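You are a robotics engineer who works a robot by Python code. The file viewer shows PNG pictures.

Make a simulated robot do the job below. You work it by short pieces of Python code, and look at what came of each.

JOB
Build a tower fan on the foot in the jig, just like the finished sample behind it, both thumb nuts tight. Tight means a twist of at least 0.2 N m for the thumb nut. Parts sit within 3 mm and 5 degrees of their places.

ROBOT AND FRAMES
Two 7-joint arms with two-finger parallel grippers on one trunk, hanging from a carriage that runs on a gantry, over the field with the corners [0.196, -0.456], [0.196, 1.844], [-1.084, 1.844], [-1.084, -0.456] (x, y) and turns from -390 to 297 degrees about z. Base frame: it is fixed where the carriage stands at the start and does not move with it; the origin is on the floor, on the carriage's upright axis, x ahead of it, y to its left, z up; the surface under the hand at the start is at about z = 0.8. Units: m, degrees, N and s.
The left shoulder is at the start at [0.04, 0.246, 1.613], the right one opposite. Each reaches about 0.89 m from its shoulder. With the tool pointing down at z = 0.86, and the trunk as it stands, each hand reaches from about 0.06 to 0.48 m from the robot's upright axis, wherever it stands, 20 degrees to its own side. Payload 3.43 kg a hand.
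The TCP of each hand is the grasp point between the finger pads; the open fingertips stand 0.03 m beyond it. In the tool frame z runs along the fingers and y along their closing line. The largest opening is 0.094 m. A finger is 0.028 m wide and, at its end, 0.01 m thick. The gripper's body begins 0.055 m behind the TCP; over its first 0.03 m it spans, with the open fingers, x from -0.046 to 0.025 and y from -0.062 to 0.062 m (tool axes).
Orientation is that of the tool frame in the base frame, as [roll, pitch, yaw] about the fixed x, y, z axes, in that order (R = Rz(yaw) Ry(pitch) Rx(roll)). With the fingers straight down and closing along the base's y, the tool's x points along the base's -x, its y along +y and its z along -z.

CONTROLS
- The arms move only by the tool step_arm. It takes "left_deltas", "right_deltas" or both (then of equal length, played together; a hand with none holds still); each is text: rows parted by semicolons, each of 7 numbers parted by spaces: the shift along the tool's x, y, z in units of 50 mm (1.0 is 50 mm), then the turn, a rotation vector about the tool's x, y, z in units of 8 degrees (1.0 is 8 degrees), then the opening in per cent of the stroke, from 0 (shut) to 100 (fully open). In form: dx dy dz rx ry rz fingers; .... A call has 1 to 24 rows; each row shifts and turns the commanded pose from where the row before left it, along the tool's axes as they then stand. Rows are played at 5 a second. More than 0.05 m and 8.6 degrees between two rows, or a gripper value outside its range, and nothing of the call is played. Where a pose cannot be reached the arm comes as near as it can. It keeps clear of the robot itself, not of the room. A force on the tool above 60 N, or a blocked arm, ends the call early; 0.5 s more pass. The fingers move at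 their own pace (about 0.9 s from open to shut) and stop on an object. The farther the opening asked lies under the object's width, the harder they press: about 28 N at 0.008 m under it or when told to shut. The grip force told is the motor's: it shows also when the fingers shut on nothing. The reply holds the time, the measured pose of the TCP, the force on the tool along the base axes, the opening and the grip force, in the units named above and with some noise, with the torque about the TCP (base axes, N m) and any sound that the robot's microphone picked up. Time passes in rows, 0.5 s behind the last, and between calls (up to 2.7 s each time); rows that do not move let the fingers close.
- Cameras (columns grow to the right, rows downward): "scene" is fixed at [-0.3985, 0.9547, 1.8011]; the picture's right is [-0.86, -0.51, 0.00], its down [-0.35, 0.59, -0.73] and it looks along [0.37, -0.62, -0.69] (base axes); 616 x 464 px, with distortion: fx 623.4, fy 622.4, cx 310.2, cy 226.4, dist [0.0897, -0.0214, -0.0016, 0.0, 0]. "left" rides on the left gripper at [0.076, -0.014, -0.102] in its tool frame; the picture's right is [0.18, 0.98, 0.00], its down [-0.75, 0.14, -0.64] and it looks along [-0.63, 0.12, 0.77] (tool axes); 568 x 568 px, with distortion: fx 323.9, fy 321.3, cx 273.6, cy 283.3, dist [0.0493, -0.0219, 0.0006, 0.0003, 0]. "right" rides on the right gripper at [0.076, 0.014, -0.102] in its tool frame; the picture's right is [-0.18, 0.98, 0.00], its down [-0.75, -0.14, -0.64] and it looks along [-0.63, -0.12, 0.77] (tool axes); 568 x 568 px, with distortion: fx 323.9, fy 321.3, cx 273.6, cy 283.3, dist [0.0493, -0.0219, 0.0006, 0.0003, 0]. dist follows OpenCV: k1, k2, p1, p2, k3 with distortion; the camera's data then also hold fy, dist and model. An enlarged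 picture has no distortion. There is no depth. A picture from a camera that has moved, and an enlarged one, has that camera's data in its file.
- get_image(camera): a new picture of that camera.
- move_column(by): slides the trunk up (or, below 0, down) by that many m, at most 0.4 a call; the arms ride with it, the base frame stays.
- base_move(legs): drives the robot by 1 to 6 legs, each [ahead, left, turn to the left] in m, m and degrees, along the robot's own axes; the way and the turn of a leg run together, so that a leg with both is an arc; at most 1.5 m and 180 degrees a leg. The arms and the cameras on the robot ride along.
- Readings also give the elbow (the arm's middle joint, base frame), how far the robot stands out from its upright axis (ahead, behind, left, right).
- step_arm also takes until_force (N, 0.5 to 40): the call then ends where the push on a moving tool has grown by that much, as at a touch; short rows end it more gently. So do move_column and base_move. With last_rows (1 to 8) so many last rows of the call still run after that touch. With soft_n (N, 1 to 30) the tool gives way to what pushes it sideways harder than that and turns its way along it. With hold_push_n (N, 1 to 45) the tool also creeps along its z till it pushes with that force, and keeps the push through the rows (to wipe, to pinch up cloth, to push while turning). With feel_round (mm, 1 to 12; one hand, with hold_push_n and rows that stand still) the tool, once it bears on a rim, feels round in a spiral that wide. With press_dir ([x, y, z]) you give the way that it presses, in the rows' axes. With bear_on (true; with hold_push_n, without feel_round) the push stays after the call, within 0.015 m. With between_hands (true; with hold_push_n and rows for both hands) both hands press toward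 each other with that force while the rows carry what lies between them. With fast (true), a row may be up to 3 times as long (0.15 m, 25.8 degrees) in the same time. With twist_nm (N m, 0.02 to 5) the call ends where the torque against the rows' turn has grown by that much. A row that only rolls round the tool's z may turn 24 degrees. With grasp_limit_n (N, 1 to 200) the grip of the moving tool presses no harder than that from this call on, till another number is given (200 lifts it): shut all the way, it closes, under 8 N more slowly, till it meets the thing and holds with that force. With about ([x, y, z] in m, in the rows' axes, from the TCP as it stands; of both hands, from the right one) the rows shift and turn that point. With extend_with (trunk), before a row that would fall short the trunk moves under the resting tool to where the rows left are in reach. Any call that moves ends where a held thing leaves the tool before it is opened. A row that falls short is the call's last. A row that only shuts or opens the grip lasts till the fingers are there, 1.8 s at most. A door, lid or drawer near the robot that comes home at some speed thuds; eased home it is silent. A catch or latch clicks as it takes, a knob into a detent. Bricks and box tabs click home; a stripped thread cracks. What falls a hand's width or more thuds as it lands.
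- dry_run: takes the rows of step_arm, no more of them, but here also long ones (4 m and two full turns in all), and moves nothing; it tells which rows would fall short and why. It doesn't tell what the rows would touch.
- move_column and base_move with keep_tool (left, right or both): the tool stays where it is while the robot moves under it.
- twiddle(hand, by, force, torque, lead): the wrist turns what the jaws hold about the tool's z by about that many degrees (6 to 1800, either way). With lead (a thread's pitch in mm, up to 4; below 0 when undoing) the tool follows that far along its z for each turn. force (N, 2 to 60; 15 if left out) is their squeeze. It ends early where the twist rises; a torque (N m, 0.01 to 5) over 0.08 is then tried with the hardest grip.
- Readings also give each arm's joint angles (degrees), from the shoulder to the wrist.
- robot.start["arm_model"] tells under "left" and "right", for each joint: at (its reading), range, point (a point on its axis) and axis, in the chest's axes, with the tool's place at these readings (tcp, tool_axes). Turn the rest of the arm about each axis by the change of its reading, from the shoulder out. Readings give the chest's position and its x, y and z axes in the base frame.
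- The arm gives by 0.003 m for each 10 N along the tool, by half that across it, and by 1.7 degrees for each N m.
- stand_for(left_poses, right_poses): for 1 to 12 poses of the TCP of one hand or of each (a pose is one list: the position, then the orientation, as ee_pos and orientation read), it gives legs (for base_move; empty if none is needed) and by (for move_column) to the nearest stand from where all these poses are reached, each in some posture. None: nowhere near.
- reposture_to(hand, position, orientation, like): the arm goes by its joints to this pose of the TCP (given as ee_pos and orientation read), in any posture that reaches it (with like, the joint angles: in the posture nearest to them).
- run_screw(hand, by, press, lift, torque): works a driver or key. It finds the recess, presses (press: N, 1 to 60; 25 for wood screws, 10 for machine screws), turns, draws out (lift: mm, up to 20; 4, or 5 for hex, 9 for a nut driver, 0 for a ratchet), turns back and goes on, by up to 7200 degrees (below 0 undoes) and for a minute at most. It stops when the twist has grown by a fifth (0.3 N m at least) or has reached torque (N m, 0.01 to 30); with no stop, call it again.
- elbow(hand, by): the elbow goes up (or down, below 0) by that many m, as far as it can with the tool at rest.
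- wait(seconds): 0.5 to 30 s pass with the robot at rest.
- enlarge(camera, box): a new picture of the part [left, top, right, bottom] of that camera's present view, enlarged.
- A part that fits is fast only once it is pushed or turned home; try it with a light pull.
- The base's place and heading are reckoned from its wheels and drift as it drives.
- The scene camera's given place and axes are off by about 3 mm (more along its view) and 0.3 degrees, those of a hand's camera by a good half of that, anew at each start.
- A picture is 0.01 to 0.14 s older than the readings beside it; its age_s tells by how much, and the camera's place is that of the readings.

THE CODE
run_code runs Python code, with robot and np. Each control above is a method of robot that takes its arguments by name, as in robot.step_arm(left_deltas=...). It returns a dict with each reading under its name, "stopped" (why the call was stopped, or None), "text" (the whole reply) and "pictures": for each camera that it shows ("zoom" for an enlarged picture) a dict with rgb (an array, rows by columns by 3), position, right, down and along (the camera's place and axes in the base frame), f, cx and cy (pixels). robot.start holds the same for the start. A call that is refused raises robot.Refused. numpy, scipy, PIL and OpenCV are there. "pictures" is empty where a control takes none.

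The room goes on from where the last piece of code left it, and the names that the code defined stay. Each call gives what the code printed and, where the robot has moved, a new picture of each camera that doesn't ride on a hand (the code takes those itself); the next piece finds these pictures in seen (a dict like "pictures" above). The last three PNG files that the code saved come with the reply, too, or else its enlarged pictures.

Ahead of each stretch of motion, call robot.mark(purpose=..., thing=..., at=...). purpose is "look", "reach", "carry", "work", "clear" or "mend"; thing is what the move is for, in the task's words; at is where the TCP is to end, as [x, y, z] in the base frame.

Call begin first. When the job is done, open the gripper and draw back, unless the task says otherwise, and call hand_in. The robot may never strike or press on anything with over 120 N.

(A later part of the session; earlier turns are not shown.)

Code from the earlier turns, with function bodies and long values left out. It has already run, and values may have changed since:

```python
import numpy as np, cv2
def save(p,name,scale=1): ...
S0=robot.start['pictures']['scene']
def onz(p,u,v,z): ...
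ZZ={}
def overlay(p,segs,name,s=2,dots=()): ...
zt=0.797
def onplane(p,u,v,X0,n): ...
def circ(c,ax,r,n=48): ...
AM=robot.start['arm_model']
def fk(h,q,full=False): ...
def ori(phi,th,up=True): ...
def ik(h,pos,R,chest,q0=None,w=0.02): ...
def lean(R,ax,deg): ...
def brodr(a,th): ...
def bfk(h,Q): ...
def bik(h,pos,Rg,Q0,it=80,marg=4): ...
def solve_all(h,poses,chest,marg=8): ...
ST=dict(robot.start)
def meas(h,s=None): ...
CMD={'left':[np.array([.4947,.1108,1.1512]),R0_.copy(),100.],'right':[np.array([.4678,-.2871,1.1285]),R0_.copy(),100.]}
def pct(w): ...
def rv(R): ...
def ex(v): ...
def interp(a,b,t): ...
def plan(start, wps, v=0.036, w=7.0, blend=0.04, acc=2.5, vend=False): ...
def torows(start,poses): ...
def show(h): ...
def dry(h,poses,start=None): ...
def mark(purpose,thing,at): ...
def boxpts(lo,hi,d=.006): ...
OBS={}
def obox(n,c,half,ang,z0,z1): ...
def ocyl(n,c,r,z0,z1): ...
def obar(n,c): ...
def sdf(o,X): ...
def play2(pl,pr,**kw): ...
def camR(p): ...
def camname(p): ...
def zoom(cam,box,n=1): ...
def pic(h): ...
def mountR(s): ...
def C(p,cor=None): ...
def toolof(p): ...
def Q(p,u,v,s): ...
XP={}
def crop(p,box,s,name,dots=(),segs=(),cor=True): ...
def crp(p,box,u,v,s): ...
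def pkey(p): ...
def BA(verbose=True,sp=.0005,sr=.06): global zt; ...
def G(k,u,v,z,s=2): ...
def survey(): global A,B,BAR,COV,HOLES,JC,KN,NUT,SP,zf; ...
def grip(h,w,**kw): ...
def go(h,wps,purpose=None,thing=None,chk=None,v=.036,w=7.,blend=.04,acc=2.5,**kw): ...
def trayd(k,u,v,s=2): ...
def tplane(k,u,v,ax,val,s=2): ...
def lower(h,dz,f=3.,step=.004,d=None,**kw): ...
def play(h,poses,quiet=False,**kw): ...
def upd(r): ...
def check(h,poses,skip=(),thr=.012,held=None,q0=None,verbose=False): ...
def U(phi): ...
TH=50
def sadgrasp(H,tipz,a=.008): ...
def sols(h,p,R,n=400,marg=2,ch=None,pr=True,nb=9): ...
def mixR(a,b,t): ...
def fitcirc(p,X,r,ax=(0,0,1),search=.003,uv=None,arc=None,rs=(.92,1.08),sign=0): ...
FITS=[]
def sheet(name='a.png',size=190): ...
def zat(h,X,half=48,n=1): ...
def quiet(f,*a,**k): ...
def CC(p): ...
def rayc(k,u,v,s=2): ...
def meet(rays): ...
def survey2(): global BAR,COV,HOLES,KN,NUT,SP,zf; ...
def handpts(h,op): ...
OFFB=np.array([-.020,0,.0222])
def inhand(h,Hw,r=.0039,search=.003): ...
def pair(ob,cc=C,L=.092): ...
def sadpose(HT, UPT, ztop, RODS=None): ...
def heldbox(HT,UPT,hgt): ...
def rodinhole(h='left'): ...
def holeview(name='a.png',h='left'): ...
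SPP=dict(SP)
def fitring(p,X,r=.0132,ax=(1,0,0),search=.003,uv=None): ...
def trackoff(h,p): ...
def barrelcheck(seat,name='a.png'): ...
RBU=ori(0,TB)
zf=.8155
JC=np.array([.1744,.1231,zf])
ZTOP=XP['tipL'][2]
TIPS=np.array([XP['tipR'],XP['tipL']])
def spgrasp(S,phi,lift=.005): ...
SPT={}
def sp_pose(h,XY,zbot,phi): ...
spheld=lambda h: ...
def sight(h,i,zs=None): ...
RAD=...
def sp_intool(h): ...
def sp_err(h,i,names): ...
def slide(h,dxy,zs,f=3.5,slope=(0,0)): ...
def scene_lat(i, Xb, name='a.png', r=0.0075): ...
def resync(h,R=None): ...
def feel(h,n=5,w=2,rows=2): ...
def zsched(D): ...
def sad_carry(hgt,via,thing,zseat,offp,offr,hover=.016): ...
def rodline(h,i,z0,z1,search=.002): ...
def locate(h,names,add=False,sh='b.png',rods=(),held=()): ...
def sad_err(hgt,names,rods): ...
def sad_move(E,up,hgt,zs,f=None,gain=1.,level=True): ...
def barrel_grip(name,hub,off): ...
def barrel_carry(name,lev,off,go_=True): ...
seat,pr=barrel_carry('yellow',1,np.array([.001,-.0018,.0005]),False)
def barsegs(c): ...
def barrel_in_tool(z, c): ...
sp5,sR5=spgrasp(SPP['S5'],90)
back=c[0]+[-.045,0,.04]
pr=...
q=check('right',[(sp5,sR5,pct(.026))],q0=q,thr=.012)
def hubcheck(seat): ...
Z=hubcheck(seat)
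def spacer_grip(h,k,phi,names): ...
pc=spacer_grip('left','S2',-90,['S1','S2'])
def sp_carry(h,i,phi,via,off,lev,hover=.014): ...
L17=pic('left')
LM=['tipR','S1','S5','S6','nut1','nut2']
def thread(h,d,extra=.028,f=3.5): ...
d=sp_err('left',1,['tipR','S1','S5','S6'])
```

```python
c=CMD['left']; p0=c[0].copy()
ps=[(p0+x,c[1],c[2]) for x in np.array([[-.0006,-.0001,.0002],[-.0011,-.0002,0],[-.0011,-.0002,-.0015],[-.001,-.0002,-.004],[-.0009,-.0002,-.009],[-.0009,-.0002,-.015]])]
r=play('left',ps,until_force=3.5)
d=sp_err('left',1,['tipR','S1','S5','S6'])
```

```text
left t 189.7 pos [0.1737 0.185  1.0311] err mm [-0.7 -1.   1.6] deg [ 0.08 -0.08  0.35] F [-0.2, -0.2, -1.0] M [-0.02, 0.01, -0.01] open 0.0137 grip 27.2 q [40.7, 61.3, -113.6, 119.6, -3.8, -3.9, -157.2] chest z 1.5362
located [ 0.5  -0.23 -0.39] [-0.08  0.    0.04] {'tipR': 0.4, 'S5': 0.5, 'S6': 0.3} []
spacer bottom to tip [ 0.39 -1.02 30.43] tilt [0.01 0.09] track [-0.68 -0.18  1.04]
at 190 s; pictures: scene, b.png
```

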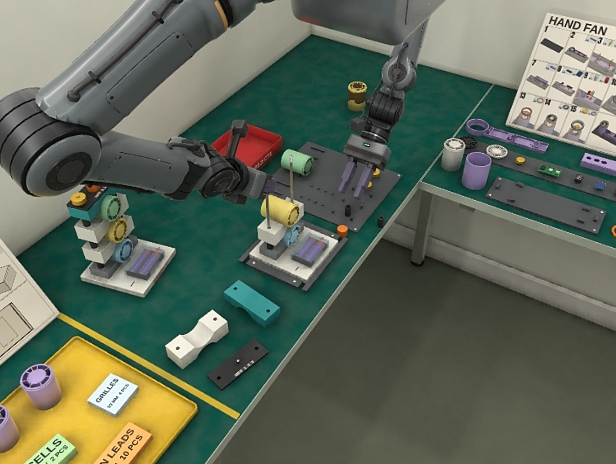

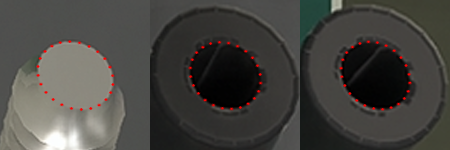

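```python
r=slide('left',(.0004,-.0004),zsched(.1007),f=6)
t,R=toolof(pic('left')); print('bottom',(t+R@(SPT['left'][0]-SPT['left'][1]*.026)))
ocyl('spL1',TIPS[1],.0075,zf+.08,zf+.106)
for i,q_ in enumerate([(36,376),(-8,412)]):
    X=onz(C(S0),*q_,.875); print('cup',X); ocyl(f'cup{i}',X,.03,zt,.88)
print('board',onz(C(S0),58,315,.8),'tray corner',onz(C(S0),78,338,.82),onz(C(S0),197,403,.82))
obox('ytray',[.25,.8],[.19,.21],0,zt,.83)
o,_=fitcirc(ZZ['plate'],HOLES['whiteA'][1],.0039,search=.002); FITS.clear(); HA=np.array([XP['wAh1'],onz(C(o[0]),o[1],o[2],XP['wAh1'][2])]); print(HA,np.linalg.norm(HA[0]-HA[1]))
gp,gphi=sadgrasp(HA,zt+.008); print(gp,gphi)
c=CMD['left']; c0=[c[0],c[1],pct(.024)]
pl=plan(c0,[(c[0]+[0,.045,.018],None,None,.02),(gp+[0,-.03,.085],ori(gphi,TH),pct(.055),.04),(gp+[0,0,.045],ori(gphi,TH),pct(.06))])
q=check('left',pl,thr=.025); txt=dry('left',pl+plan(pl[-1],[(gp,None,None)])); print(txt); q=check('left',plan(pl[-1],[(gp,None,pct(.056))]),q0=q,thr=.025)
```

```text
>> stopped in row 12 (left hand): the force on the tool changed by as much as was asked; the commanded pose now lies on the row's line, as far along as the tool got
left t 195.1 pos [0.1733 0.1857 0.9293] err mm [-1.5  0.1 -0. ] deg [-0.12 -0.02  0.27] F [0.3, 0.1, 1.1] M [0.0, 0.0, -0.03] open 0.0137 grip 26.8 q [32.9, 49.9, -112.9, 98.9, 1.8, 4.7, -158.9] chest z 1.5361
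went [   0.4   -0.4 -100.2]
bottom [0.1727 0.1699 0.8956]
cup [0.3174 0.6625 0.875 ]
cup [0.3235 0.7434 0.875 ]
board [0.4511 0.5194 0.8   ] tray corner [0.3592 0.5481 0.82  ] [0.0776 0.543  0.82  ]
[[0.1566 0.3872 0.8341]
 [0.1739 0.4775 0.8341]] 0.09191704750158264
[0.1754 0.4854 0.8384] -100.88480427151362
check left 12 rows; ik err 0.0 margin 1 j 7 dq 8 q end [  37.   58. -124.   62.    1.   52. -169.] ; near: tip-spL1 4@0, tip-T1 6@0, tip-rodL 9@0, fing-rodL 13@0, tip-B1 13@0, fing-spL1 18@0, tip-whiteA 21@11
every row is in reach
check left 4 rows; ik err 0.0 margin 3 j 7 dq 7 q end [  27.   48. -118.   45.    5.   58. -167.] ; near: tip-whiteA 6@3, fing-whiteA 6@3, tip-table 8@3, back-ytray 25@3, fing-table 25@3
at 195 s; pictures: scene
```

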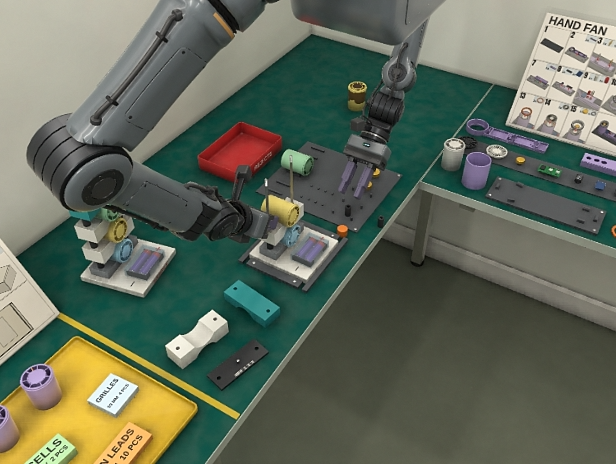

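```python
mark('clear','spacer',c[0]+[0,.045,.018]); grip('left',.024)
mark('reach','white saddle',gp); play('left',pl)
pc=spacer_grip('right','S5',90,['S5','S6','scr3']); save(pc,'c.png',1.0); FITS.clear()
if abs(ST['right_opening']-.014)<.002:
    sp_carry('right',0,90,[-.02,-.05,0],np.array([.0012,-.0018,.001]),1)
    LMR=['tipL','S1','th1','th2','ph1']
    d=sp_err('right',0,LMR); e,n=scene_lat(0,TIPS[0]-d)
```

```text
left t 195.9 pos [0.1732 0.1863 0.9301] err mm [-1.6  0.7  0.8] deg [0.38 0.38 0.11] F [0.1, 0.2, -0.1] M [0.01, 0.01, 0.02] open 0.0239 grip 0.0 q [33.0, 50.0, -112.9, 99.2, 1.4, 4.3, -158.6] chest z 1.5362
left t 198.9 pos [0.1724 0.484  0.8868] err mm [-3.  -1.4  3.4] deg [ 0.02  0.13 -0.07] F [0.3, 0.1, 0.2] M [0.01, -0.01, -0.01] open 0.06 grip 0.1 q [35.2, 58.7, -120.4, 62.9, -2.9, 51.4, -172.9] chest z 1.536
located [ 0.   -0.93  0.12] [0.02 0.01 0.02] {'S5': 0.9, 'S6': 0.6, 'scr3': 6.4} []
track [-0.0121 -2.1758  0.702 ]
right t 201.5 pos [ 0.0963 -0.0601  0.8389] err mm [ 0.2 -2.6  1. ] deg [ 0.1   0.32 -0.22] F [-0.2, 1.0, 0.3] M [0.01, -0.01, 0.0] open 0.0139 grip 22.7 q [15.6, 43.3, -106.8, 78.4, 6.9, 16.0, -166.9] chest z 1.5379
in hand [ 3.0384 -0.1132 17.8889] bore 7.154397660637633 moved [0.4018 0.9773 0.    ]
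check right 16 rows; ik err 0.0 margin 4 j 7 dq 8 q end [  34.   52. -101.  125.  -11.  -19. -152.] ; near: tip-peg1 8@0, held-table 10@0, held-mat 10@0, held-peg1 10@0, held-rodR 14@15, tip-table 15@0, tip-mat 15@0
every row is in reach
right t 205.2 pos [0.1753 0.0603 1.074 ] err mm [ 2.3 -3.1 -0.7] deg [ 0.25  0.12 -0.01] F [0.3, 1.0, 0.3] M [0.01, 0.02, 0.01] open 0.0139 grip 22.8 q [34.3, 52.0, -101.0, 125.5, -11.3, -18.3, -151.5] chest z 1.5366
located [-0.32 -0.31 -0.33] [ 0.04  0.11 -0.04] {'tipL': 0.3, 'S1': 0.3, 'th1': 0.6, 'th2': 0.4, 'ph1': 0.1} []
spacer bottom to tip [ -0.12   0.66 -12.64] tilt [ 0.21 -0.4 ] track [ 1.4  -2.7  -0.45]
scene: rim [ 0.65 -1.32 12.64] side dir [-0.84 -0.55  0.  ] side error (tip - rim) -0.18 predicted -0.26
at 205 s; pictures: scene, c.png, b.png, a.png
```

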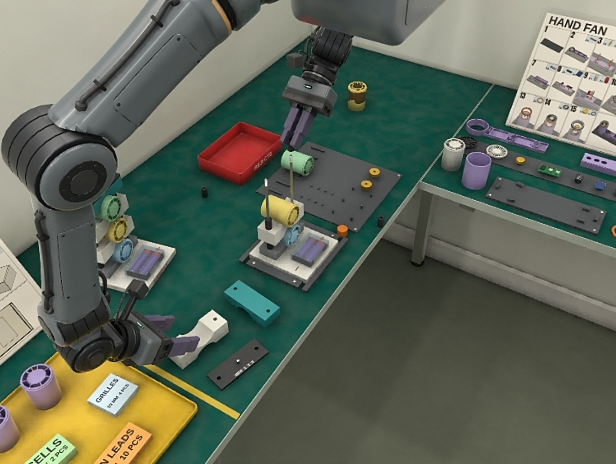

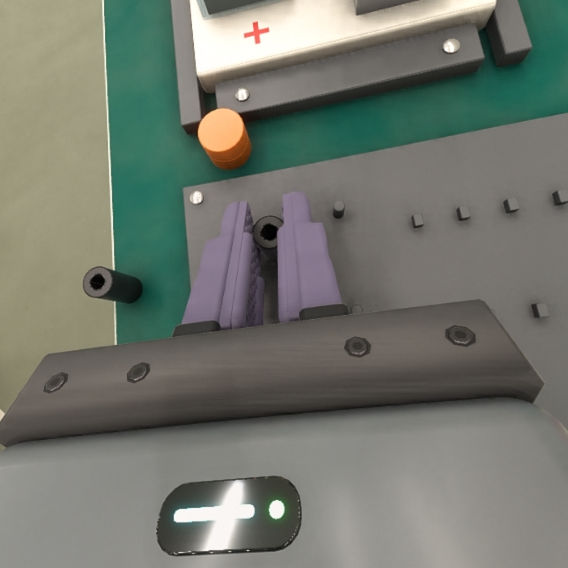

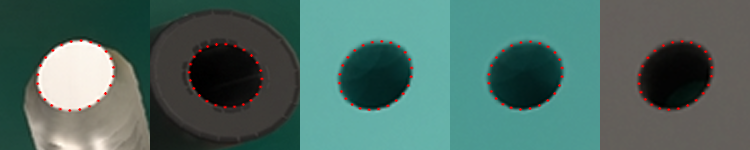

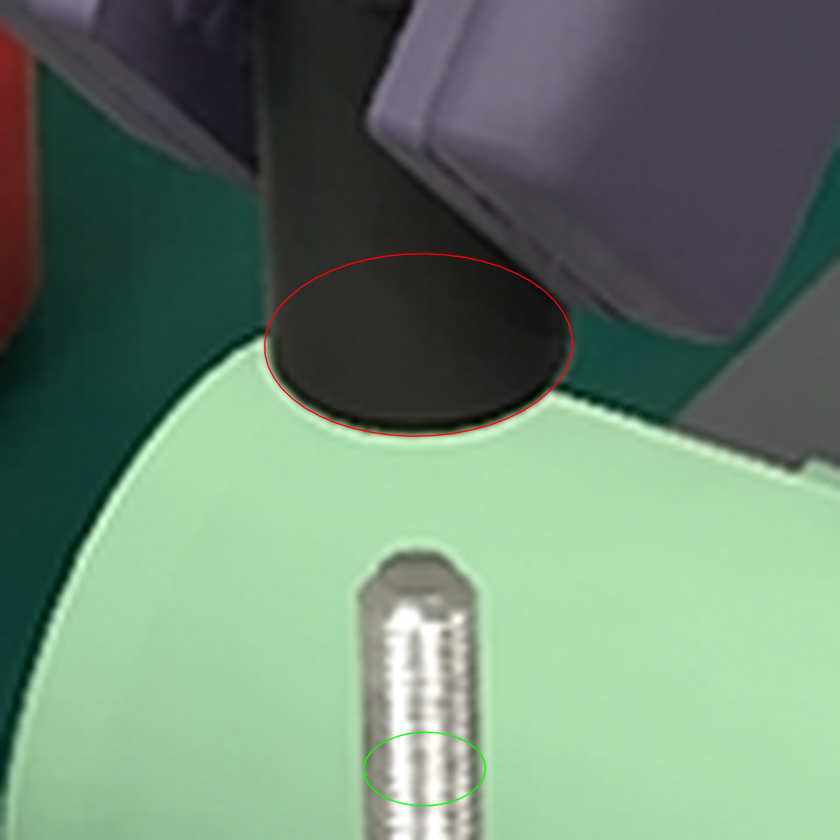

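```python
import inspect
mark('carry','spacer',sp_pose('right',TIPS[0],zf+.08,90)[0])
r=thread('right',d); print(r['stopped'])
d=sp_err('right',0,LMR)
```

```text
right t 207.9 pos [0.1747 0.0615 1.033 ] err mm [ 1.8 -2.6 -1.1] deg [ 0.25  0.12 -0.21] F [0.3, 0.2, -0.5] M [0.01, -0.03, 0.0] open 0.0139 grip 23.0 q [31.6, 49.1, -101.7, 118.2, -8.7, -14.6, -154.7] chest z 1.5366
went [ -0.1   0.7 -40.6]
None
located [-0.45  0.14 -0.39] [0.14 0.12 0.05] {'tipL': 0.6, 'th1': 0.4, 'th2': 0.8, 'ph1': 0.1} []
spacer bottom to tip [ 0.37 -0.16 28.23] tilt [ 0.24 -0.39] track [ 1.05 -2.53 -0.68]
at 208 s; pictures: scene, b.png
```

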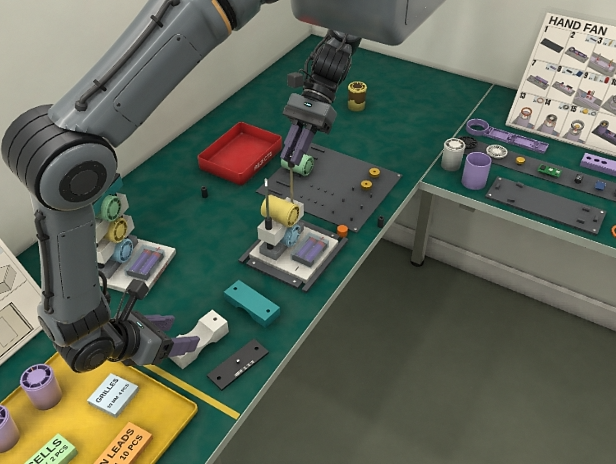

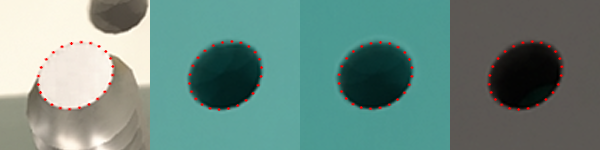

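```python
r=slide('right',d[:2]*.6,zsched(.1311-d[2]),f=6); print(r['stopped'])
t,R=locate('right',['S1','th1','th2','ph1'],sh=None)
b=t+R@(sp_intool('right')-SPT['right'][1]*.026); print('bottom',b,(b[2]-zf)*1000)
save(pic('right')['rgb'],'a.png')
```

```text
right t 213.3 pos [0.1735 0.0612 0.9297] err mm [ 0.4 -2.8  2.5] deg [ 0.46  0.37 -0.2 ] F [0.4, 1.1, 4.1] M [0.05, -0.01, 0.0] open 0.0139 grip 22.1 q [26.0, 40.1, -102.7, 96.8, -3.9, -3.2, -159.2] chest z 1.5367
went [   0.2   -0.1 -106.9]
None
located [-0.65 -0.72 -0.77] [-0.06  0.06  0.  ] {'th1': 0.9, 'th2': 1.4} []
bottom [0.1733 0.0776 0.895 ] 79.51506527996033
Traceback (most recent call last):
  File "code109", line 5, in <module>
    save(pic('right')['rgb'],'a.png')
    ~~~~^^^^^^^^^^^^^^^^^^^^^^^^^^^^^
  File "code1", line 7, in save
    im=Image.fromarray(p['rgb'])
                       ~^^^^^^^
IndexError: only integers, slices (`:`), ellipsis (`...`), numpy.newaxis (`None`) and integer or boolean arrays are valid indices
at 213 s; pictures: scene, 956_zoom.png, 958_zoom.png, 959_zoom.png
```

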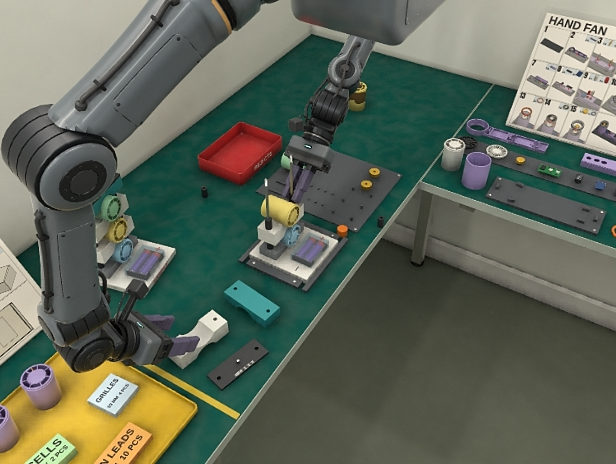

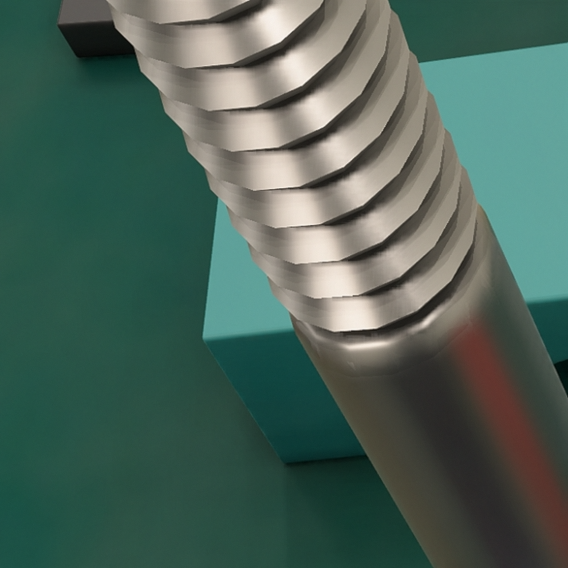

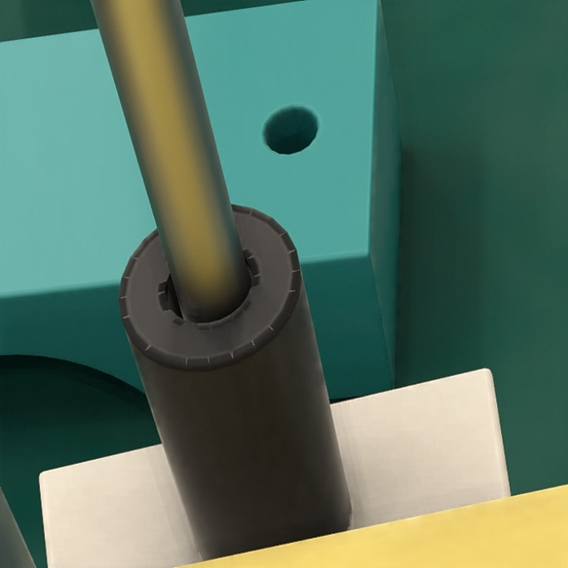

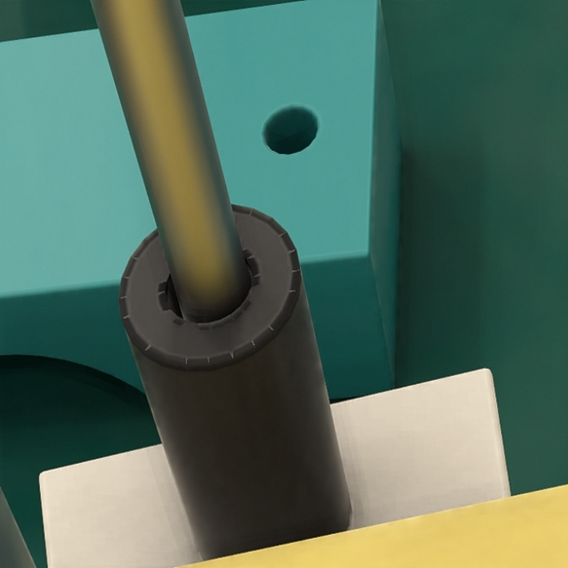

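```python
ocyl('spR1',TIPS[0],.0075,zf+.08,zf+.106)
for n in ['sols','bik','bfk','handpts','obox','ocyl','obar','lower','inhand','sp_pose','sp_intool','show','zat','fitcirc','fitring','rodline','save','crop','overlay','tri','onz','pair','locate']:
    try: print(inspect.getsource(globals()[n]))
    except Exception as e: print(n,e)
print(OFFB,RBU, ST['chest position'], {k:v for k,v in ST.items() if 'trunk' in k})
print(OBS['T1'],OBS['B1'],OBS['green'])
```

```text
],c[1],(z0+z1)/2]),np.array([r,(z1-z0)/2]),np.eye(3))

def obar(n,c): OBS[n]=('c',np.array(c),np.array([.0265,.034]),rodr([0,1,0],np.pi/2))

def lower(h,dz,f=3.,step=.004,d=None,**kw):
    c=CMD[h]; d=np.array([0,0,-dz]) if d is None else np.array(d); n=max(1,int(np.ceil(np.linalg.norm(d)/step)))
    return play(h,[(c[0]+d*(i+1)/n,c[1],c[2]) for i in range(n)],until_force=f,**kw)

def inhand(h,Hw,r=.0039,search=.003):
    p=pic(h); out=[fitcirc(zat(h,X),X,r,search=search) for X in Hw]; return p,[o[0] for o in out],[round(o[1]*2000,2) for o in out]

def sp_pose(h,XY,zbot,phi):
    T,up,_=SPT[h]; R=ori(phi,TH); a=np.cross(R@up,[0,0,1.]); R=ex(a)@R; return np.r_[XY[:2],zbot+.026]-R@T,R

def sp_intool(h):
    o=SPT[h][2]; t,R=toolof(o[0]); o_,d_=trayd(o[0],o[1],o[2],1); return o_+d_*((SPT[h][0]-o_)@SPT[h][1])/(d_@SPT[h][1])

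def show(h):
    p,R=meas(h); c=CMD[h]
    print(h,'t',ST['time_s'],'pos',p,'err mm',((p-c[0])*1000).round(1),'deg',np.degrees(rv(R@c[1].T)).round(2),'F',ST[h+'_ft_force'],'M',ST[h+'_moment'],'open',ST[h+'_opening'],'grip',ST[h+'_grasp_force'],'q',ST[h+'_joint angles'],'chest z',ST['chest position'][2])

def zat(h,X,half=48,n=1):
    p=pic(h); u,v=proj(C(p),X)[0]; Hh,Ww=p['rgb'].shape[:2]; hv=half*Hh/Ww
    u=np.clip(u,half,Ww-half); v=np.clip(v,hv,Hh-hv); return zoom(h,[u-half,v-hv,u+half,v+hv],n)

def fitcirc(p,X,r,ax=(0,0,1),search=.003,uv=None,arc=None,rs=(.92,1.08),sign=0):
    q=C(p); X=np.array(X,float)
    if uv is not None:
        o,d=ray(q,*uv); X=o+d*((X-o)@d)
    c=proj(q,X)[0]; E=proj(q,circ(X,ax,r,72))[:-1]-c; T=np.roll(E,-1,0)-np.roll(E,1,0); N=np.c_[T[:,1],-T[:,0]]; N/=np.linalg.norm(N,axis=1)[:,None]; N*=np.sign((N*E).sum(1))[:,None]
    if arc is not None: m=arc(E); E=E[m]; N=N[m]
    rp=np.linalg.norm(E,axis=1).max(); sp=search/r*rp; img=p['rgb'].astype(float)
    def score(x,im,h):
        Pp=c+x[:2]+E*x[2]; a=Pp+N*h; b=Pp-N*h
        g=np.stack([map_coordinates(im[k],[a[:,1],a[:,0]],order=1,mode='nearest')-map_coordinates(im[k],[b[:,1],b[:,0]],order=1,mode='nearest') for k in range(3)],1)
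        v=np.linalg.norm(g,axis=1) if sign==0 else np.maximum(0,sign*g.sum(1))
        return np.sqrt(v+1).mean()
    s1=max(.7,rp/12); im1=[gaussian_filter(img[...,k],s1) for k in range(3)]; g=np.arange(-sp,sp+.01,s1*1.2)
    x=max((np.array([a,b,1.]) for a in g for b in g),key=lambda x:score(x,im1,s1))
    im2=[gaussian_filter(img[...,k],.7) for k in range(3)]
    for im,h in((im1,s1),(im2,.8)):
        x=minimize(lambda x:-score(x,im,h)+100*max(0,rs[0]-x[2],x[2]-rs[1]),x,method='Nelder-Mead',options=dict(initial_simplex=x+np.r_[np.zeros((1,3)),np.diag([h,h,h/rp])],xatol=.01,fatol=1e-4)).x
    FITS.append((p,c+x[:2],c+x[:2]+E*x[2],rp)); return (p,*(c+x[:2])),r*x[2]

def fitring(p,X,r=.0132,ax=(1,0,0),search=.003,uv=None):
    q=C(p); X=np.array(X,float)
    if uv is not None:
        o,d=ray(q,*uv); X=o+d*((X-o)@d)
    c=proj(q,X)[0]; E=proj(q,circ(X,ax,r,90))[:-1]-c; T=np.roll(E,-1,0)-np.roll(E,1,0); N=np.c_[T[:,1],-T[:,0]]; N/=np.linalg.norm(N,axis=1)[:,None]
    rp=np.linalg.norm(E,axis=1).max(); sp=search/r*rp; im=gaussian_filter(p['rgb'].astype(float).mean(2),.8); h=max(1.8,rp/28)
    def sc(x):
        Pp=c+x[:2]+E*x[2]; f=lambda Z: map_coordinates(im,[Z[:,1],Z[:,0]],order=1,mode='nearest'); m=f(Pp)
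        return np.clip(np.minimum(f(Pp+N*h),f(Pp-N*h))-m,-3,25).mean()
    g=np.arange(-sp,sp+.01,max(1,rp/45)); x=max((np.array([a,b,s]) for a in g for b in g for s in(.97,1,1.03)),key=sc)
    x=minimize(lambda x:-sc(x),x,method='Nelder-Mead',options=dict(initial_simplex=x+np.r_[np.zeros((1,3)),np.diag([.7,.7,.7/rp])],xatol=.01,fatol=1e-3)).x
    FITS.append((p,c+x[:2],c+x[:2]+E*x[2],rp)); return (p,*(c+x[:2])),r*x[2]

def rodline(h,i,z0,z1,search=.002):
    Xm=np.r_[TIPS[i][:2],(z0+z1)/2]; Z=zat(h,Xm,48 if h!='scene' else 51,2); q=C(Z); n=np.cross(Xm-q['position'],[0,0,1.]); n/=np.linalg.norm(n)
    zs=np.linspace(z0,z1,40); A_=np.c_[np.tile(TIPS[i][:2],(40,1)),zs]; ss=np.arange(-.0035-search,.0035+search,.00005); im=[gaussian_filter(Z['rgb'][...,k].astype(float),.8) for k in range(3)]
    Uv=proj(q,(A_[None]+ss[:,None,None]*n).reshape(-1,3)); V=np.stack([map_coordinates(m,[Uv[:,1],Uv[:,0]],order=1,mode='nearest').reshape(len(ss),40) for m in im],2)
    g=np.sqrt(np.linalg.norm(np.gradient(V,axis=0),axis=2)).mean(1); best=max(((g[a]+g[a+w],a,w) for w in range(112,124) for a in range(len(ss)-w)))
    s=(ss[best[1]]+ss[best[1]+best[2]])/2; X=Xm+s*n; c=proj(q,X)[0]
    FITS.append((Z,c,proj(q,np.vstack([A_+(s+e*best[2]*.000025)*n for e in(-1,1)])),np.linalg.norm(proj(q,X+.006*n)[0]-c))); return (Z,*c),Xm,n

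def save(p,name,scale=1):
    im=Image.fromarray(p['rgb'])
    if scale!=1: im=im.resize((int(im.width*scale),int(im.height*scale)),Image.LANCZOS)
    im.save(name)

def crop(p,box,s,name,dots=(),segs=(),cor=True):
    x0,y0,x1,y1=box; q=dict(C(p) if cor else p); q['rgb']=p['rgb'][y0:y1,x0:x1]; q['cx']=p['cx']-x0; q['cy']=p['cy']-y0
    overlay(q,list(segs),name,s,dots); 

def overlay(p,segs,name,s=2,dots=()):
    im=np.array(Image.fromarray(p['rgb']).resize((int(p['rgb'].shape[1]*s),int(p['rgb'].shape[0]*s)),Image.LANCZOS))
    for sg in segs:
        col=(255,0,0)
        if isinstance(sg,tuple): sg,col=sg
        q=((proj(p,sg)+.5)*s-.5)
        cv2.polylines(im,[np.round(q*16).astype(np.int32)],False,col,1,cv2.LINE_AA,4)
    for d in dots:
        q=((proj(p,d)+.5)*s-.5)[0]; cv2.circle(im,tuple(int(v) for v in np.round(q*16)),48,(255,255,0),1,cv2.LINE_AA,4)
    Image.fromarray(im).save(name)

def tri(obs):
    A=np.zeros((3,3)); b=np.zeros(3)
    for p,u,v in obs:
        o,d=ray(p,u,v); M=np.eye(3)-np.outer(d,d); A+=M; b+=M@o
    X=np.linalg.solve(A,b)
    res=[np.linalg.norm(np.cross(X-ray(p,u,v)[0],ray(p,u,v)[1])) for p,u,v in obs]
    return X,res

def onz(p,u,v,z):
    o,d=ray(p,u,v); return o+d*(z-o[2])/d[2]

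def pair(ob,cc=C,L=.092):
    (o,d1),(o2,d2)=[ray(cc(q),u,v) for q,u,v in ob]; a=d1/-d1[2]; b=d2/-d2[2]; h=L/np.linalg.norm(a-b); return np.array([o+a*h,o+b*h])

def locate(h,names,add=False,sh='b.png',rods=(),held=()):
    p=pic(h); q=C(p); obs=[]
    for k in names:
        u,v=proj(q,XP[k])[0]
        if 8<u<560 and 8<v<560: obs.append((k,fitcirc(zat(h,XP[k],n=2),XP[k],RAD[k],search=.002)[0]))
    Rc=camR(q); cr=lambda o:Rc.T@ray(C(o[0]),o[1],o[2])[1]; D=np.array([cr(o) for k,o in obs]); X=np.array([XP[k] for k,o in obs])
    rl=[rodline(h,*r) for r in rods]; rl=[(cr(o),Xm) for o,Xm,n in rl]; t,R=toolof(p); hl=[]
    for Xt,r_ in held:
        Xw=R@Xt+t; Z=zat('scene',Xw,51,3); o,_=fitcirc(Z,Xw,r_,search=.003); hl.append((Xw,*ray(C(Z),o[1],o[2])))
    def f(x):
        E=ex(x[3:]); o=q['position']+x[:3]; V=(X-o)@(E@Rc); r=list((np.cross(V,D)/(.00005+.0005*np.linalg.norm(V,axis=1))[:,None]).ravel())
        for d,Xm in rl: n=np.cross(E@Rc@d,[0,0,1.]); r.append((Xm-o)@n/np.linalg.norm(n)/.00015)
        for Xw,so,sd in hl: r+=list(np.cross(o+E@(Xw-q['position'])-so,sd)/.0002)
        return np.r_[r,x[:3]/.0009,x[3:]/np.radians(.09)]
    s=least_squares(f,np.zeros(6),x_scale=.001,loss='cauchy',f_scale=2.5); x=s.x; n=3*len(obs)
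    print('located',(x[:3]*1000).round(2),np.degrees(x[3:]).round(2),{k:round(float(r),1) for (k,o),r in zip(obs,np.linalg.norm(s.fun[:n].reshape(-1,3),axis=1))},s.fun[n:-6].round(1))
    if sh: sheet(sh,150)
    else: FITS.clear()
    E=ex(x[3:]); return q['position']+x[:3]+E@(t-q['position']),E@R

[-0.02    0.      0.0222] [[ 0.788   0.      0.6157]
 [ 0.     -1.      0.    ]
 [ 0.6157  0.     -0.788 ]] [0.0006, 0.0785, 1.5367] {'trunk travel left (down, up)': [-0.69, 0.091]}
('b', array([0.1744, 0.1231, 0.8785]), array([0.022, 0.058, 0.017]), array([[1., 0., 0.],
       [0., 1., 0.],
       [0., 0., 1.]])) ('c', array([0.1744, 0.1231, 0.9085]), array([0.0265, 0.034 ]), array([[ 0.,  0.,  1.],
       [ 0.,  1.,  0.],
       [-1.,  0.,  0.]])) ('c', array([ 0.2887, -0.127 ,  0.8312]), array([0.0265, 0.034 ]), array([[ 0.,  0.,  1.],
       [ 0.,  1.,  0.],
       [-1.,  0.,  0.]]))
at 213 s; pictures: none, as the robot has not moved
```

```python
def reach(h,p,R,dz,q0=None,it=60):
    ch=np.array(ST['chest position'])+[0,0,dz]; q=np.array(ST[h+'_joint angles'] if q0 is None else q0,float)[None]
    q,e=bik(h,(np.array(p)-ch)[None],R[None],q,it,1); lo,hi=np.array(AM[h]['range']).T; mg=np.minimum(q[0]-lo,hi-q[0]); return q[0].round(0),round(float(e[0]),1),round(mg.min()),int(mg.argmin())+1
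print(AM['left']['range'],AM['right']['range'])
hub=XP['greenhub']; yb=hub+[.034,0,0]+OFFB
for dz in(0,.04,.07,.09):
    print('dz',dz)
    print(' green pick',reach('right',yb,RBU,dz))
    print(' green hover',reach('right',JC+[0,0,.153+.035]+OFFB+[-.06,0,0],RBU,dz))
    print(' green seat',reach('right',JC+[0,0,.153]+OFFB,RBU,dz))
    print(' S6',reach('right',*spgrasp(SPP['S6'],90),dz))
    print(' S1',reach('left',*spgrasp(SPP['S1'],-90),dz))
    print(' whiteA',reach('left',gp,ori(gphi,50),dz))
```

```text
[[-66.0, 170.0], [-23.0, 147.0], [-147.0, 147.0], [2.0, 144.0], [-84.0, 84.0], [-115.0, 115.0], [-172.0, 172.0]] [[-66.0, 170.0], [-23.0, 147.0], [-147.0, 147.0], [2.0, 144.0], [-84.0, 84.0], [-115.0, 115.0], [-172.0, 172.0]]
dz 0
 green pick (array([  -0.,   37.,  -80.,   85.,   40.,  -35., -125.]), 0.0, 44, 5)
 green hover (array([ -22.,    8.,  -89.,   95.,   83.,  -27., -171.]), 33.7, 1, 5)
 green seat (array([ -12.,    6.,  -89.,   91.,   83.,  -39., -171.]), 12.1, 1, 5)
 S6 (array([   9.,   43., -112.,   78.,   16.,   15., -170.]), 0.0, 2, 7)
 S1 (array([  36.,   -3., -117.,   10.,   -0.,   46., -135.]), 1.6, 8, 4)
 whiteA (array([  27.,   48., -116.,   45.,    2.,   58., -170.]), 0.0, 2, 7)
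dz 0.04
 green pick (array([  -1.,   32.,  -78.,   74.,   37.,  -29., -122.]), 0.0, 47, 5)
 green hover (array([ -21.,    5.,  -88.,   88.,   83.,  -30., -171.]), 9.1, 1, 5)
 green seat (array([ -11.,    4.,  -90.,   83.,   80.,  -40., -165.]), 0.0, 4, 5)
 S6 (array([   6.,   37., -108.,   65.,   16.,   21., -169.]), 0.0, 3, 7)
 S1 (array([  33.,   -6., -116.,    3.,   -0.,   47., -137.]), 32.6, 1, 4)
 whiteA (array([  17.,   30., -109.,   10.,    1.,   73., -171.]), 2.4, 1, 7)
dz 0.07
 green pick (array([  -1.,   27.,  -77.,   64.,   35.,  -24., -120.]), 0.0, 49, 5)
 green hover (array([ -18.,    4.,  -91.,   82.,   83.,  -33., -166.]), 0.0, 1, 5)
 green seat (array([ -11.,    3.,  -89.,   76.,   74.,  -39., -158.]), 0.0, 10, 5)
 S6 (array([   3.,   31., -107.,   53.,   16.,   27., -167.]), 0.0, 5, 7)
 S1 (array([  35.,    1., -114.,   18.,    0.,   38., -138.]), 55.7, 16, 4)
 whiteA (array([  14.,   26., -108.,    3.,    1.,   73., -171.]), 25.9, 1, 7)
dz 0.09
 green pick (array([  -1.,   23.,  -76.,   57.,   34.,  -21., -119.]), 0.0, 46, 2)
 green hover (array([ -17.,    3.,  -91.,   78.,   80.,  -33., -161.]), 0.0, 4, 5)
 green seat (array([ -11.,    3.,  -88.,   72.,   71.,  -37., -153.]), 0.0, 13, 5)
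 S6 (array([   2.,   26., -105.,   43.,   16.,   31., -167.]), 0.0, 5, 7)
 S1 (array([  34.,    2., -114.,   21.,    0.,   34., -139.]), 72.0, 19, 4)
 whiteA (array([  14.,   25., -107.,    3.,    1.,   71., -171.]), 41.0, 1, 7)
at 213 s; pictures: none, as the robot has not moved
```

```python
for th in(10,15,20,25,30):
    R=ori(0,th); print(th,'pick',reach('right',yb,R,0),'hover',reach('right',JC+[0,0,.153+.035]+OFFB+[-.06,0,0],R,0),'seat',reach('right',JC+[0,0,.153]+OFFB,R,0))
for dz in(0,.09):
    print('dz',dz)
    for ph in(-90,-60,-30): print(' S1',ph,reach('left',*spgrasp(SPP['S1'],ph),dz))
    for ph in(90,60,30): print(' S1 r',ph,reach('right',*spgrasp(SPP['S1'],ph),dz))
    q0=[30,45,-110,70,0,20,-120]
    for ph in(-99,-8.9,81,171): print(' teal',ph,reach('left',[.13,.304,.836],ori(ph,0),dz,q0))
    for ph in(-103.6,-13.6,76.4,166.4): print(' plate',ph,reach('left',[.071,.432,.832],ori(ph,0),dz,q0))
    for ph in(-90,0,90,180): print(' top L',ph,reach('left',[.174,.123,1.09],ori(ph,0),dz,q0),'R',reach('right',[.174,.077,1.06],ori(ph,0),dz,q0))
```

```text
10 pick (array([ 12.,  41., -73.,  90., -20., -49., -87.]), 0.0, 54, 4) hover (array([  28.,    4., -126.,  108.,   73., -103., -125.]), 0.0, 11, 5) seat (array([  11.,   15.,  -96.,  105.,   38.,  -90., -122.]), 0.0, 25, 6)
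15 pick (array([ 10.,  42., -75.,  92.,  -8., -49., -95.]), 0.0, 52, 4) hover (array([  36.,   -4., -139.,  106.,   83., -107., -121.]), 0.0, 1, 5) seat (array([  20.,   10., -111.,  101.,   64.,  -91., -133.]), 0.0, 20, 5)
20 pick (array([   8.,   42.,  -77.,   92.,    5.,  -48., -103.]), 0.0, 52, 4) hover (array([ -11.,   11.,  -93.,  104.,   83.,  -58., -171.]), 43.9, 1, 5) seat (array([  27.,    3., -126.,   97.,   83.,  -94., -137.]), 0.0, 1, 5)
25 pick (array([   6.,   42.,  -79.,   91.,   17.,  -46., -111.]), 0.0, 53, 4) hover (array([ -14.,   11.,  -92.,  102.,   83.,  -49., -171.]), 43.0, 1, 5) seat (array([  -5.,    7.,  -92.,   96.,   83.,  -60., -171.]), 16.9, 1, 5)
30 pick (array([   3.,   40.,  -80.,   89.,   27.,  -42., -117.]), 0.0, 55, 7) hover (array([ -18.,   10.,  -91.,  100.,   83.,  -40., -171.]), 40.6, 1, 5) seat (array([  -8.,    7.,  -91.,   94.,   83.,  -52., -171.]), 16.2, 1, 5)
dz 0
 S1 -90 (array([  36.,   -3., -117.,   10.,   -0.,   46., -135.]), 1.6, 8, 4)
 S1 -60 (array([  29.,   15.,  -93.,   47.,    4.,    9., -137.]), 0.0, 35, 7)
 S1 -30 (array([  18.,   11.,  -83.,   51.,   22.,  -12., -133.]), 0.0, 34, 2)
 S1 r 90 (array([  36.,   -2., -116.,   10.,   -1.,   47., -136.]), 0.8, 8, 4)
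 S1 r 60 (array([  27.,   16.,  -88.,   48.,    1.,   10., -141.]), 0.0, 31, 7)
 S1 r 30 (array([  17.,   12.,  -81.,   52.,   21.,  -11., -135.]), 0.0, 35, 2)
 teal -99 (array([  40.,   38., -129.,   95.,  -16.,  -42., -147.]), 0.0, 18, 3)
 teal -8.9 (array([  20.,   46., -100.,   95.,  -18.,  -45.,  -78.]), 0.0, 47, 3)
 teal 81 (array([ -4.,  45., -69.,  95., -18., -49., -10.]), 0.0, 49, 4)
 teal 171 (array([  51.,    8., -146.,   96.,  -52.,  -49., -171.]), 92.6, 1, 3)
 plate -103.6 (array([  36.,   52., -136.,   93.,    3.,  -33., -169.]), 0.0, 3, 7)
 plate -13.6 (array([  17.,   59., -108.,   93.,   -2.,  -33.,  -93.]), 0.0, 39, 3)
 plate 76.4 (array([ -3.,  60., -80.,  93.,  -6., -33., -15.]), 0.0, 51, 4)
 plate 166.4 (array([  41.,   19., -146.,   98.,  -62.,  -64., -171.]), 139.5, 1, 3)
 top L -90 (array([  67.,    9., -113.,  126.,  -83.,  -34.,  -60.]), 0.0, 1, 5) R (array([ -10.,   16.,  -59.,  121.,   -3., -102.,  -27.]), 0.0, 13, 6)
 top L 0 (array([  67.,    8., -113.,  126.,  -82.,  -34.,   30.]), 0.0, 2, 5) R (array([  63.,    3., -113.,  116.,  -81.,  -35.,   26.]), 0.0, 3, 5)
 top L 90 (array([ -17.,   19.,  -51.,  130.,   -5., -105.,  -31.]), 0.0, 10, 6) R (array([  61.,    4., -111.,  115.,  -83.,  -36.,  -65.]), 0.0, 1, 5)
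 top L 180 (array([  78.,    2., -123.,  127.,  -70.,  -30., -147.]), 0.0, 14, 5) R (array([  73.,   -4., -123.,  117.,  -68.,  -29., -150.]), 0.0, 16, 5)
dz 0.09
 S1 -90 (array([  34.,    2., -114.,   21.,    0.,   34., -139.]), 72.0, 19, 4)
 S1 -60 (array([  25.,   -7.,  -82.,    3.,    0.,   30., -149.]), 42.3, 1, 4)
 S1 -30 (array([  13.,   -9.,  -39.,   18.,    6.,   15., -171.]), 34.4, 1, 7)
 S1 r 90 (array([  31.,   -4., -114.,    7.,    0.,   42., -140.]), 68.5, 5, 4)
 S1 r 60 (array([  24.,   -5.,  -82.,    7.,    0.,   28., -149.]), 40.0, 5, 4)
 S1 r 30 (array([  17.,  -11.,  -37.,    7.,    5.,   21., -171.]), 30.4, 1, 7)
 teal -99 (array([  32.,   26., -130.,   70.,  -11.,  -30., -148.]), 0.0, 17, 3)
 teal -8.9 (array([ 15.,  34., -99.,  70., -12., -34., -84.]), 0.0, 48, 3)
 teal 81 (array([ -4.,  32., -66.,  70., -11., -38., -23.]), 0.0, 55, 2)
 teal 171 (array([  44.,    9., -146.,   86.,  -43.,  -51., -171.]), 137.8, 1, 3)
 plate -103.6 (array([  27.,   38., -135.,   68.,    4.,  -23., -161.]), 0.0, 11, 7)
 plate -13.6 (array([  11.,   45., -104.,   68.,   -1.,  -23.,  -93.]), 0.0, 43, 3)
 plate 76.4 (array([ -6.,  44., -73.,  68.,  -6., -24., -23.]), 0.0, 60, 1)
 plate 166.4 (array([  34.,    9., -146.,   74.,  -59.,  -50., -171.]), 179.3, 1, 3)
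 top L -90 (array([  49.,   16., -108.,  111.,  -77.,  -47.,  -84.]), 0.0, 7, 5) R (array([ -9.,  17., -59., 107.,  -3., -88., -26.]), 0.0, 27, 6)
 top L 0 (array([ 41.,  18., -99., 110., -83., -52.,   2.]), 0.0, 1, 5) R (array([ -3.,   9., -49.,  98., -83., -87., -47.]), 0.0, 1, 5)
 top L 90 (array([-17.,  20., -49., 116., -14., -91., -24.]), 0.0, 24, 6) R (array([  44.,   10., -106.,  100.,  -74.,  -49.,  -90.]), 0.0, 10, 5)
 top L 180 (array([  69.,    3., -131.,  113.,  -58.,  -36., -162.]), 0.0, 10, 7) R (array([  65.,   -4., -131.,  103.,  -56.,  -33., -164.]), 0.0, 8, 7)
at 213 s; pictures: none, as the robot has not moved
```

```python
c=CMD['right']; mark('clear','spacer',c[0]+[0,-.045,.025])
cs=[c[0],c[1],pct(.025)]
pre=yb+[-.012,0,.06]
pr=plan(cs,[(c[0]+[0,-.045,.025],None,None,.02),([.205,-.055,.955],ori(45,43),pct(.05),.05),(pre,RBU,pct(.064))])
check('right',pr,thr=.012); print(dry('right',pr))
```

```text
check right 17 rows; ik err 0.0 margin 12 j 7 dq 5 q end [   1.   44.  -85.  100.   48.  -42. -130.] ; near: tip-spR1 4@0, tip-T1 5@0, tip-rodR 8@0, tip-B1 9@0, fing-rodR 10@0
every row is in reach
at 213 s; pictures: scene
```

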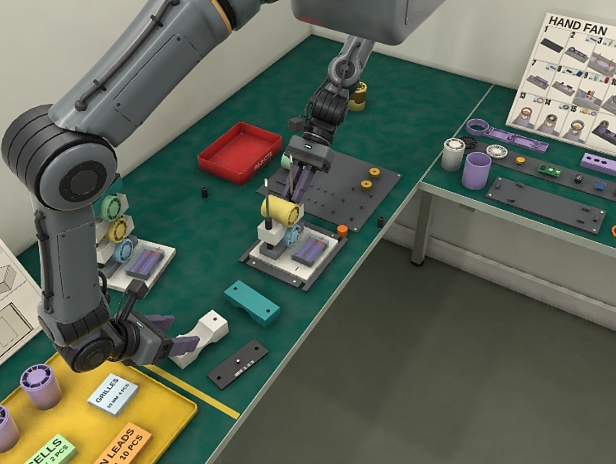

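```python
grip('right',.025,quiet=True)
play('right',pr[:4],quiet=True) if False else None
mark('reach','green fan barrel',yb); play('right',pr)
p=pic('right'); save(p,'a.png')
Z=zat('right',hub,48,2); o,r_=fitring(Z,hub,r=.0137); q=C(Z); print(r_, 'hub on z',onz(q,o[1],o[2],hub[2])-hub, 'on x',onplane(q,o[1],o[2],hub,np.array([1.,0,0]))-hub); 
t,R=locate('right',['nut1','nut2'],sh='b.png'); print('track',(t-CMD['right'][0])*1000)
```

```text
right t 218.5 pos [ 0.2585 -0.1291  0.9115] err mm [ 1.3 -2.1 -1.9] deg [ 0.16  0.2  -0.38] F [0.2, -0.4, -1.1] M [-0.04, 0.02, 0.0] open 0.064 grip 0.1 q [1.7, 44.5, -85.1, 99.5, 46.6, -42.2, -129.0] chest z 1.5365
0.013439488579678588 hub on z [-0.0001 -0.002   0.    ] on x [ 0.     -0.0008 -0.0169]
located [-3.38  0.08 -4.17] [ 0.    0.01 -0.03] {'nut1': 13.1, 'nut2': 1.9} []
track [-1.4454 -2.3258 -6.7047]
at 218 s; pictures: scene, a.png, b.png
```

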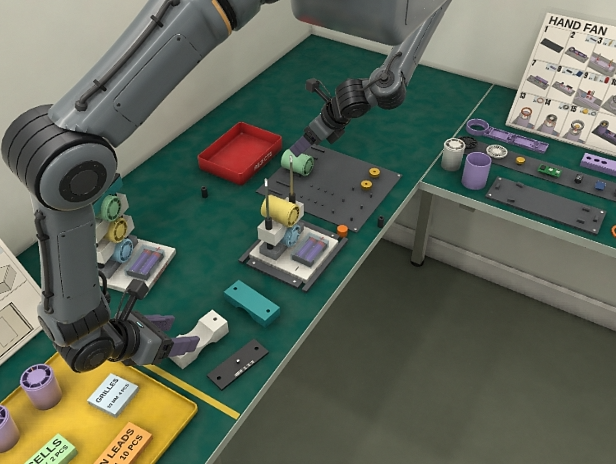

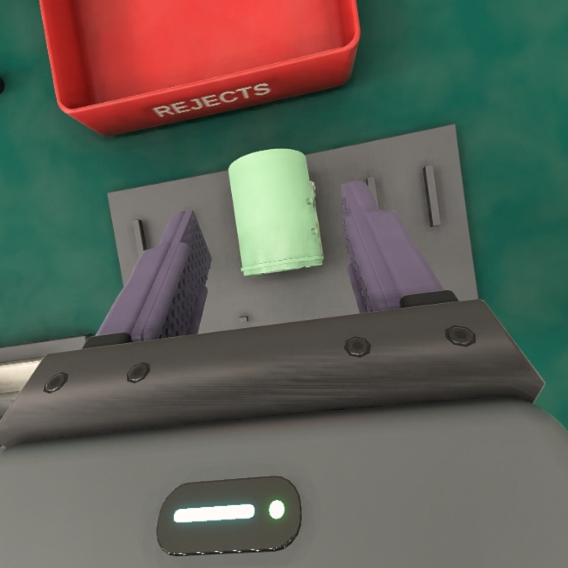

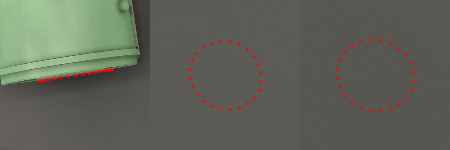

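```python
Z=zat('right',hub+[.034,0,0],90,2)
overlay(C(Z),barsegs(hub+[.034,0,0]) ,'a.png',1.5)
Z=zat('scene',hub,51,3); save(Z,'b.png',1.5)
```

```text
at 218 s; pictures: a.png, b.png
```

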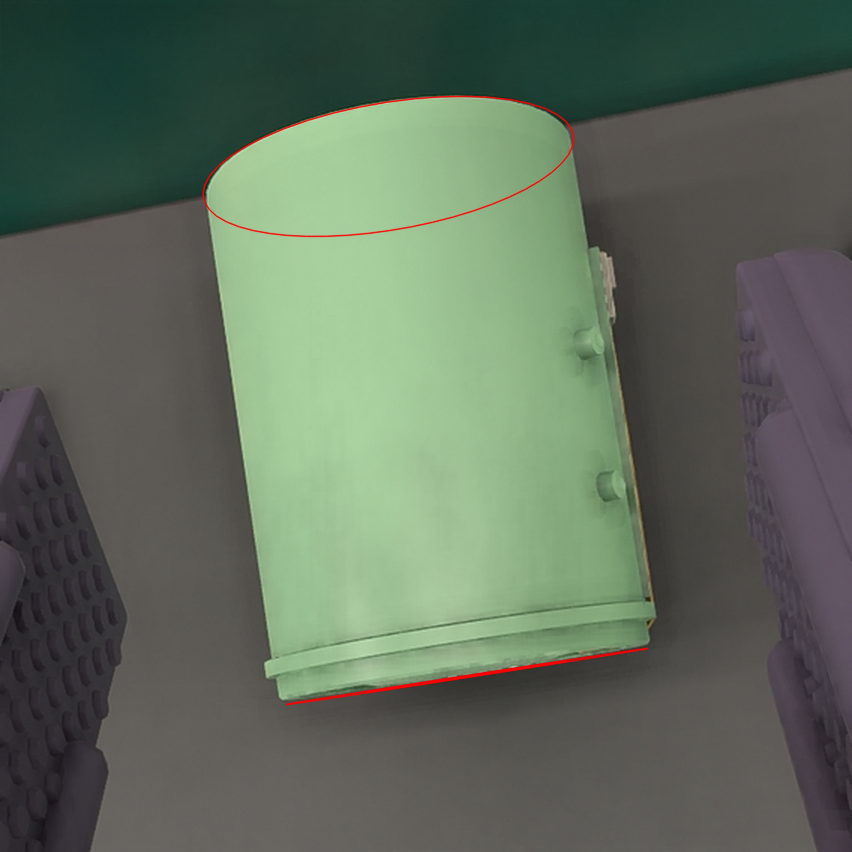

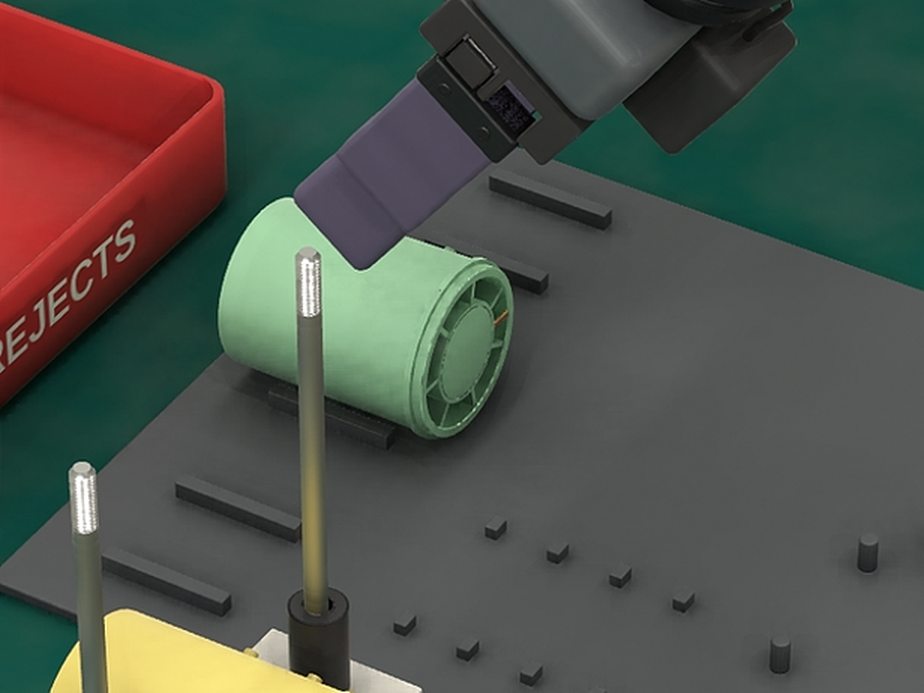

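```python
gpG=barrel_grip('green',hub,np.array([.001,-.0009,0.]))
Z=zat('scene',hub,51,3); o,r_=fitring(Z,hub,r=.0137); FITS.clear(); print('hub',(onz(C(Z),o[1],o[2],hub[2])-hub)*1000); save(Z,'a.png',1.2)
t,R=locate('left',['wAh1','ph1','th1','th2']); offL=t-CMD['left'][0]; print(offL*1000, np.degrees(rv(R@CMD['left'][1].T)))
```

```text
right t 220.6 pos [ 0.268  -0.1281  0.8531] err mm [-0.2 -2.  -0.3] deg [-0.16  0.4  -0.32] F [-0.4, -0.5, 0.2] M [-0.03, 0.0, -0.01] open 0.0498 grip 25.1 q [2.4, 38.0, -83.7, 85.1, 40.2, -36.8, -122.2] chest z 1.5365
hub [-0.0555  5.0353  0.    ]
located [-0.56 -0.03 -0.57] [-0.02  0.01 -0.02] {'wAh1': 0.5, 'ph1': 0.5, 'th1': 0.5, 'th2': 0.7} []
[-3.3699 -0.7581  3.4358] [ 0.1271 -0.0197  0.1458]
at 221 s; pictures: scene, a.png, b.png
```

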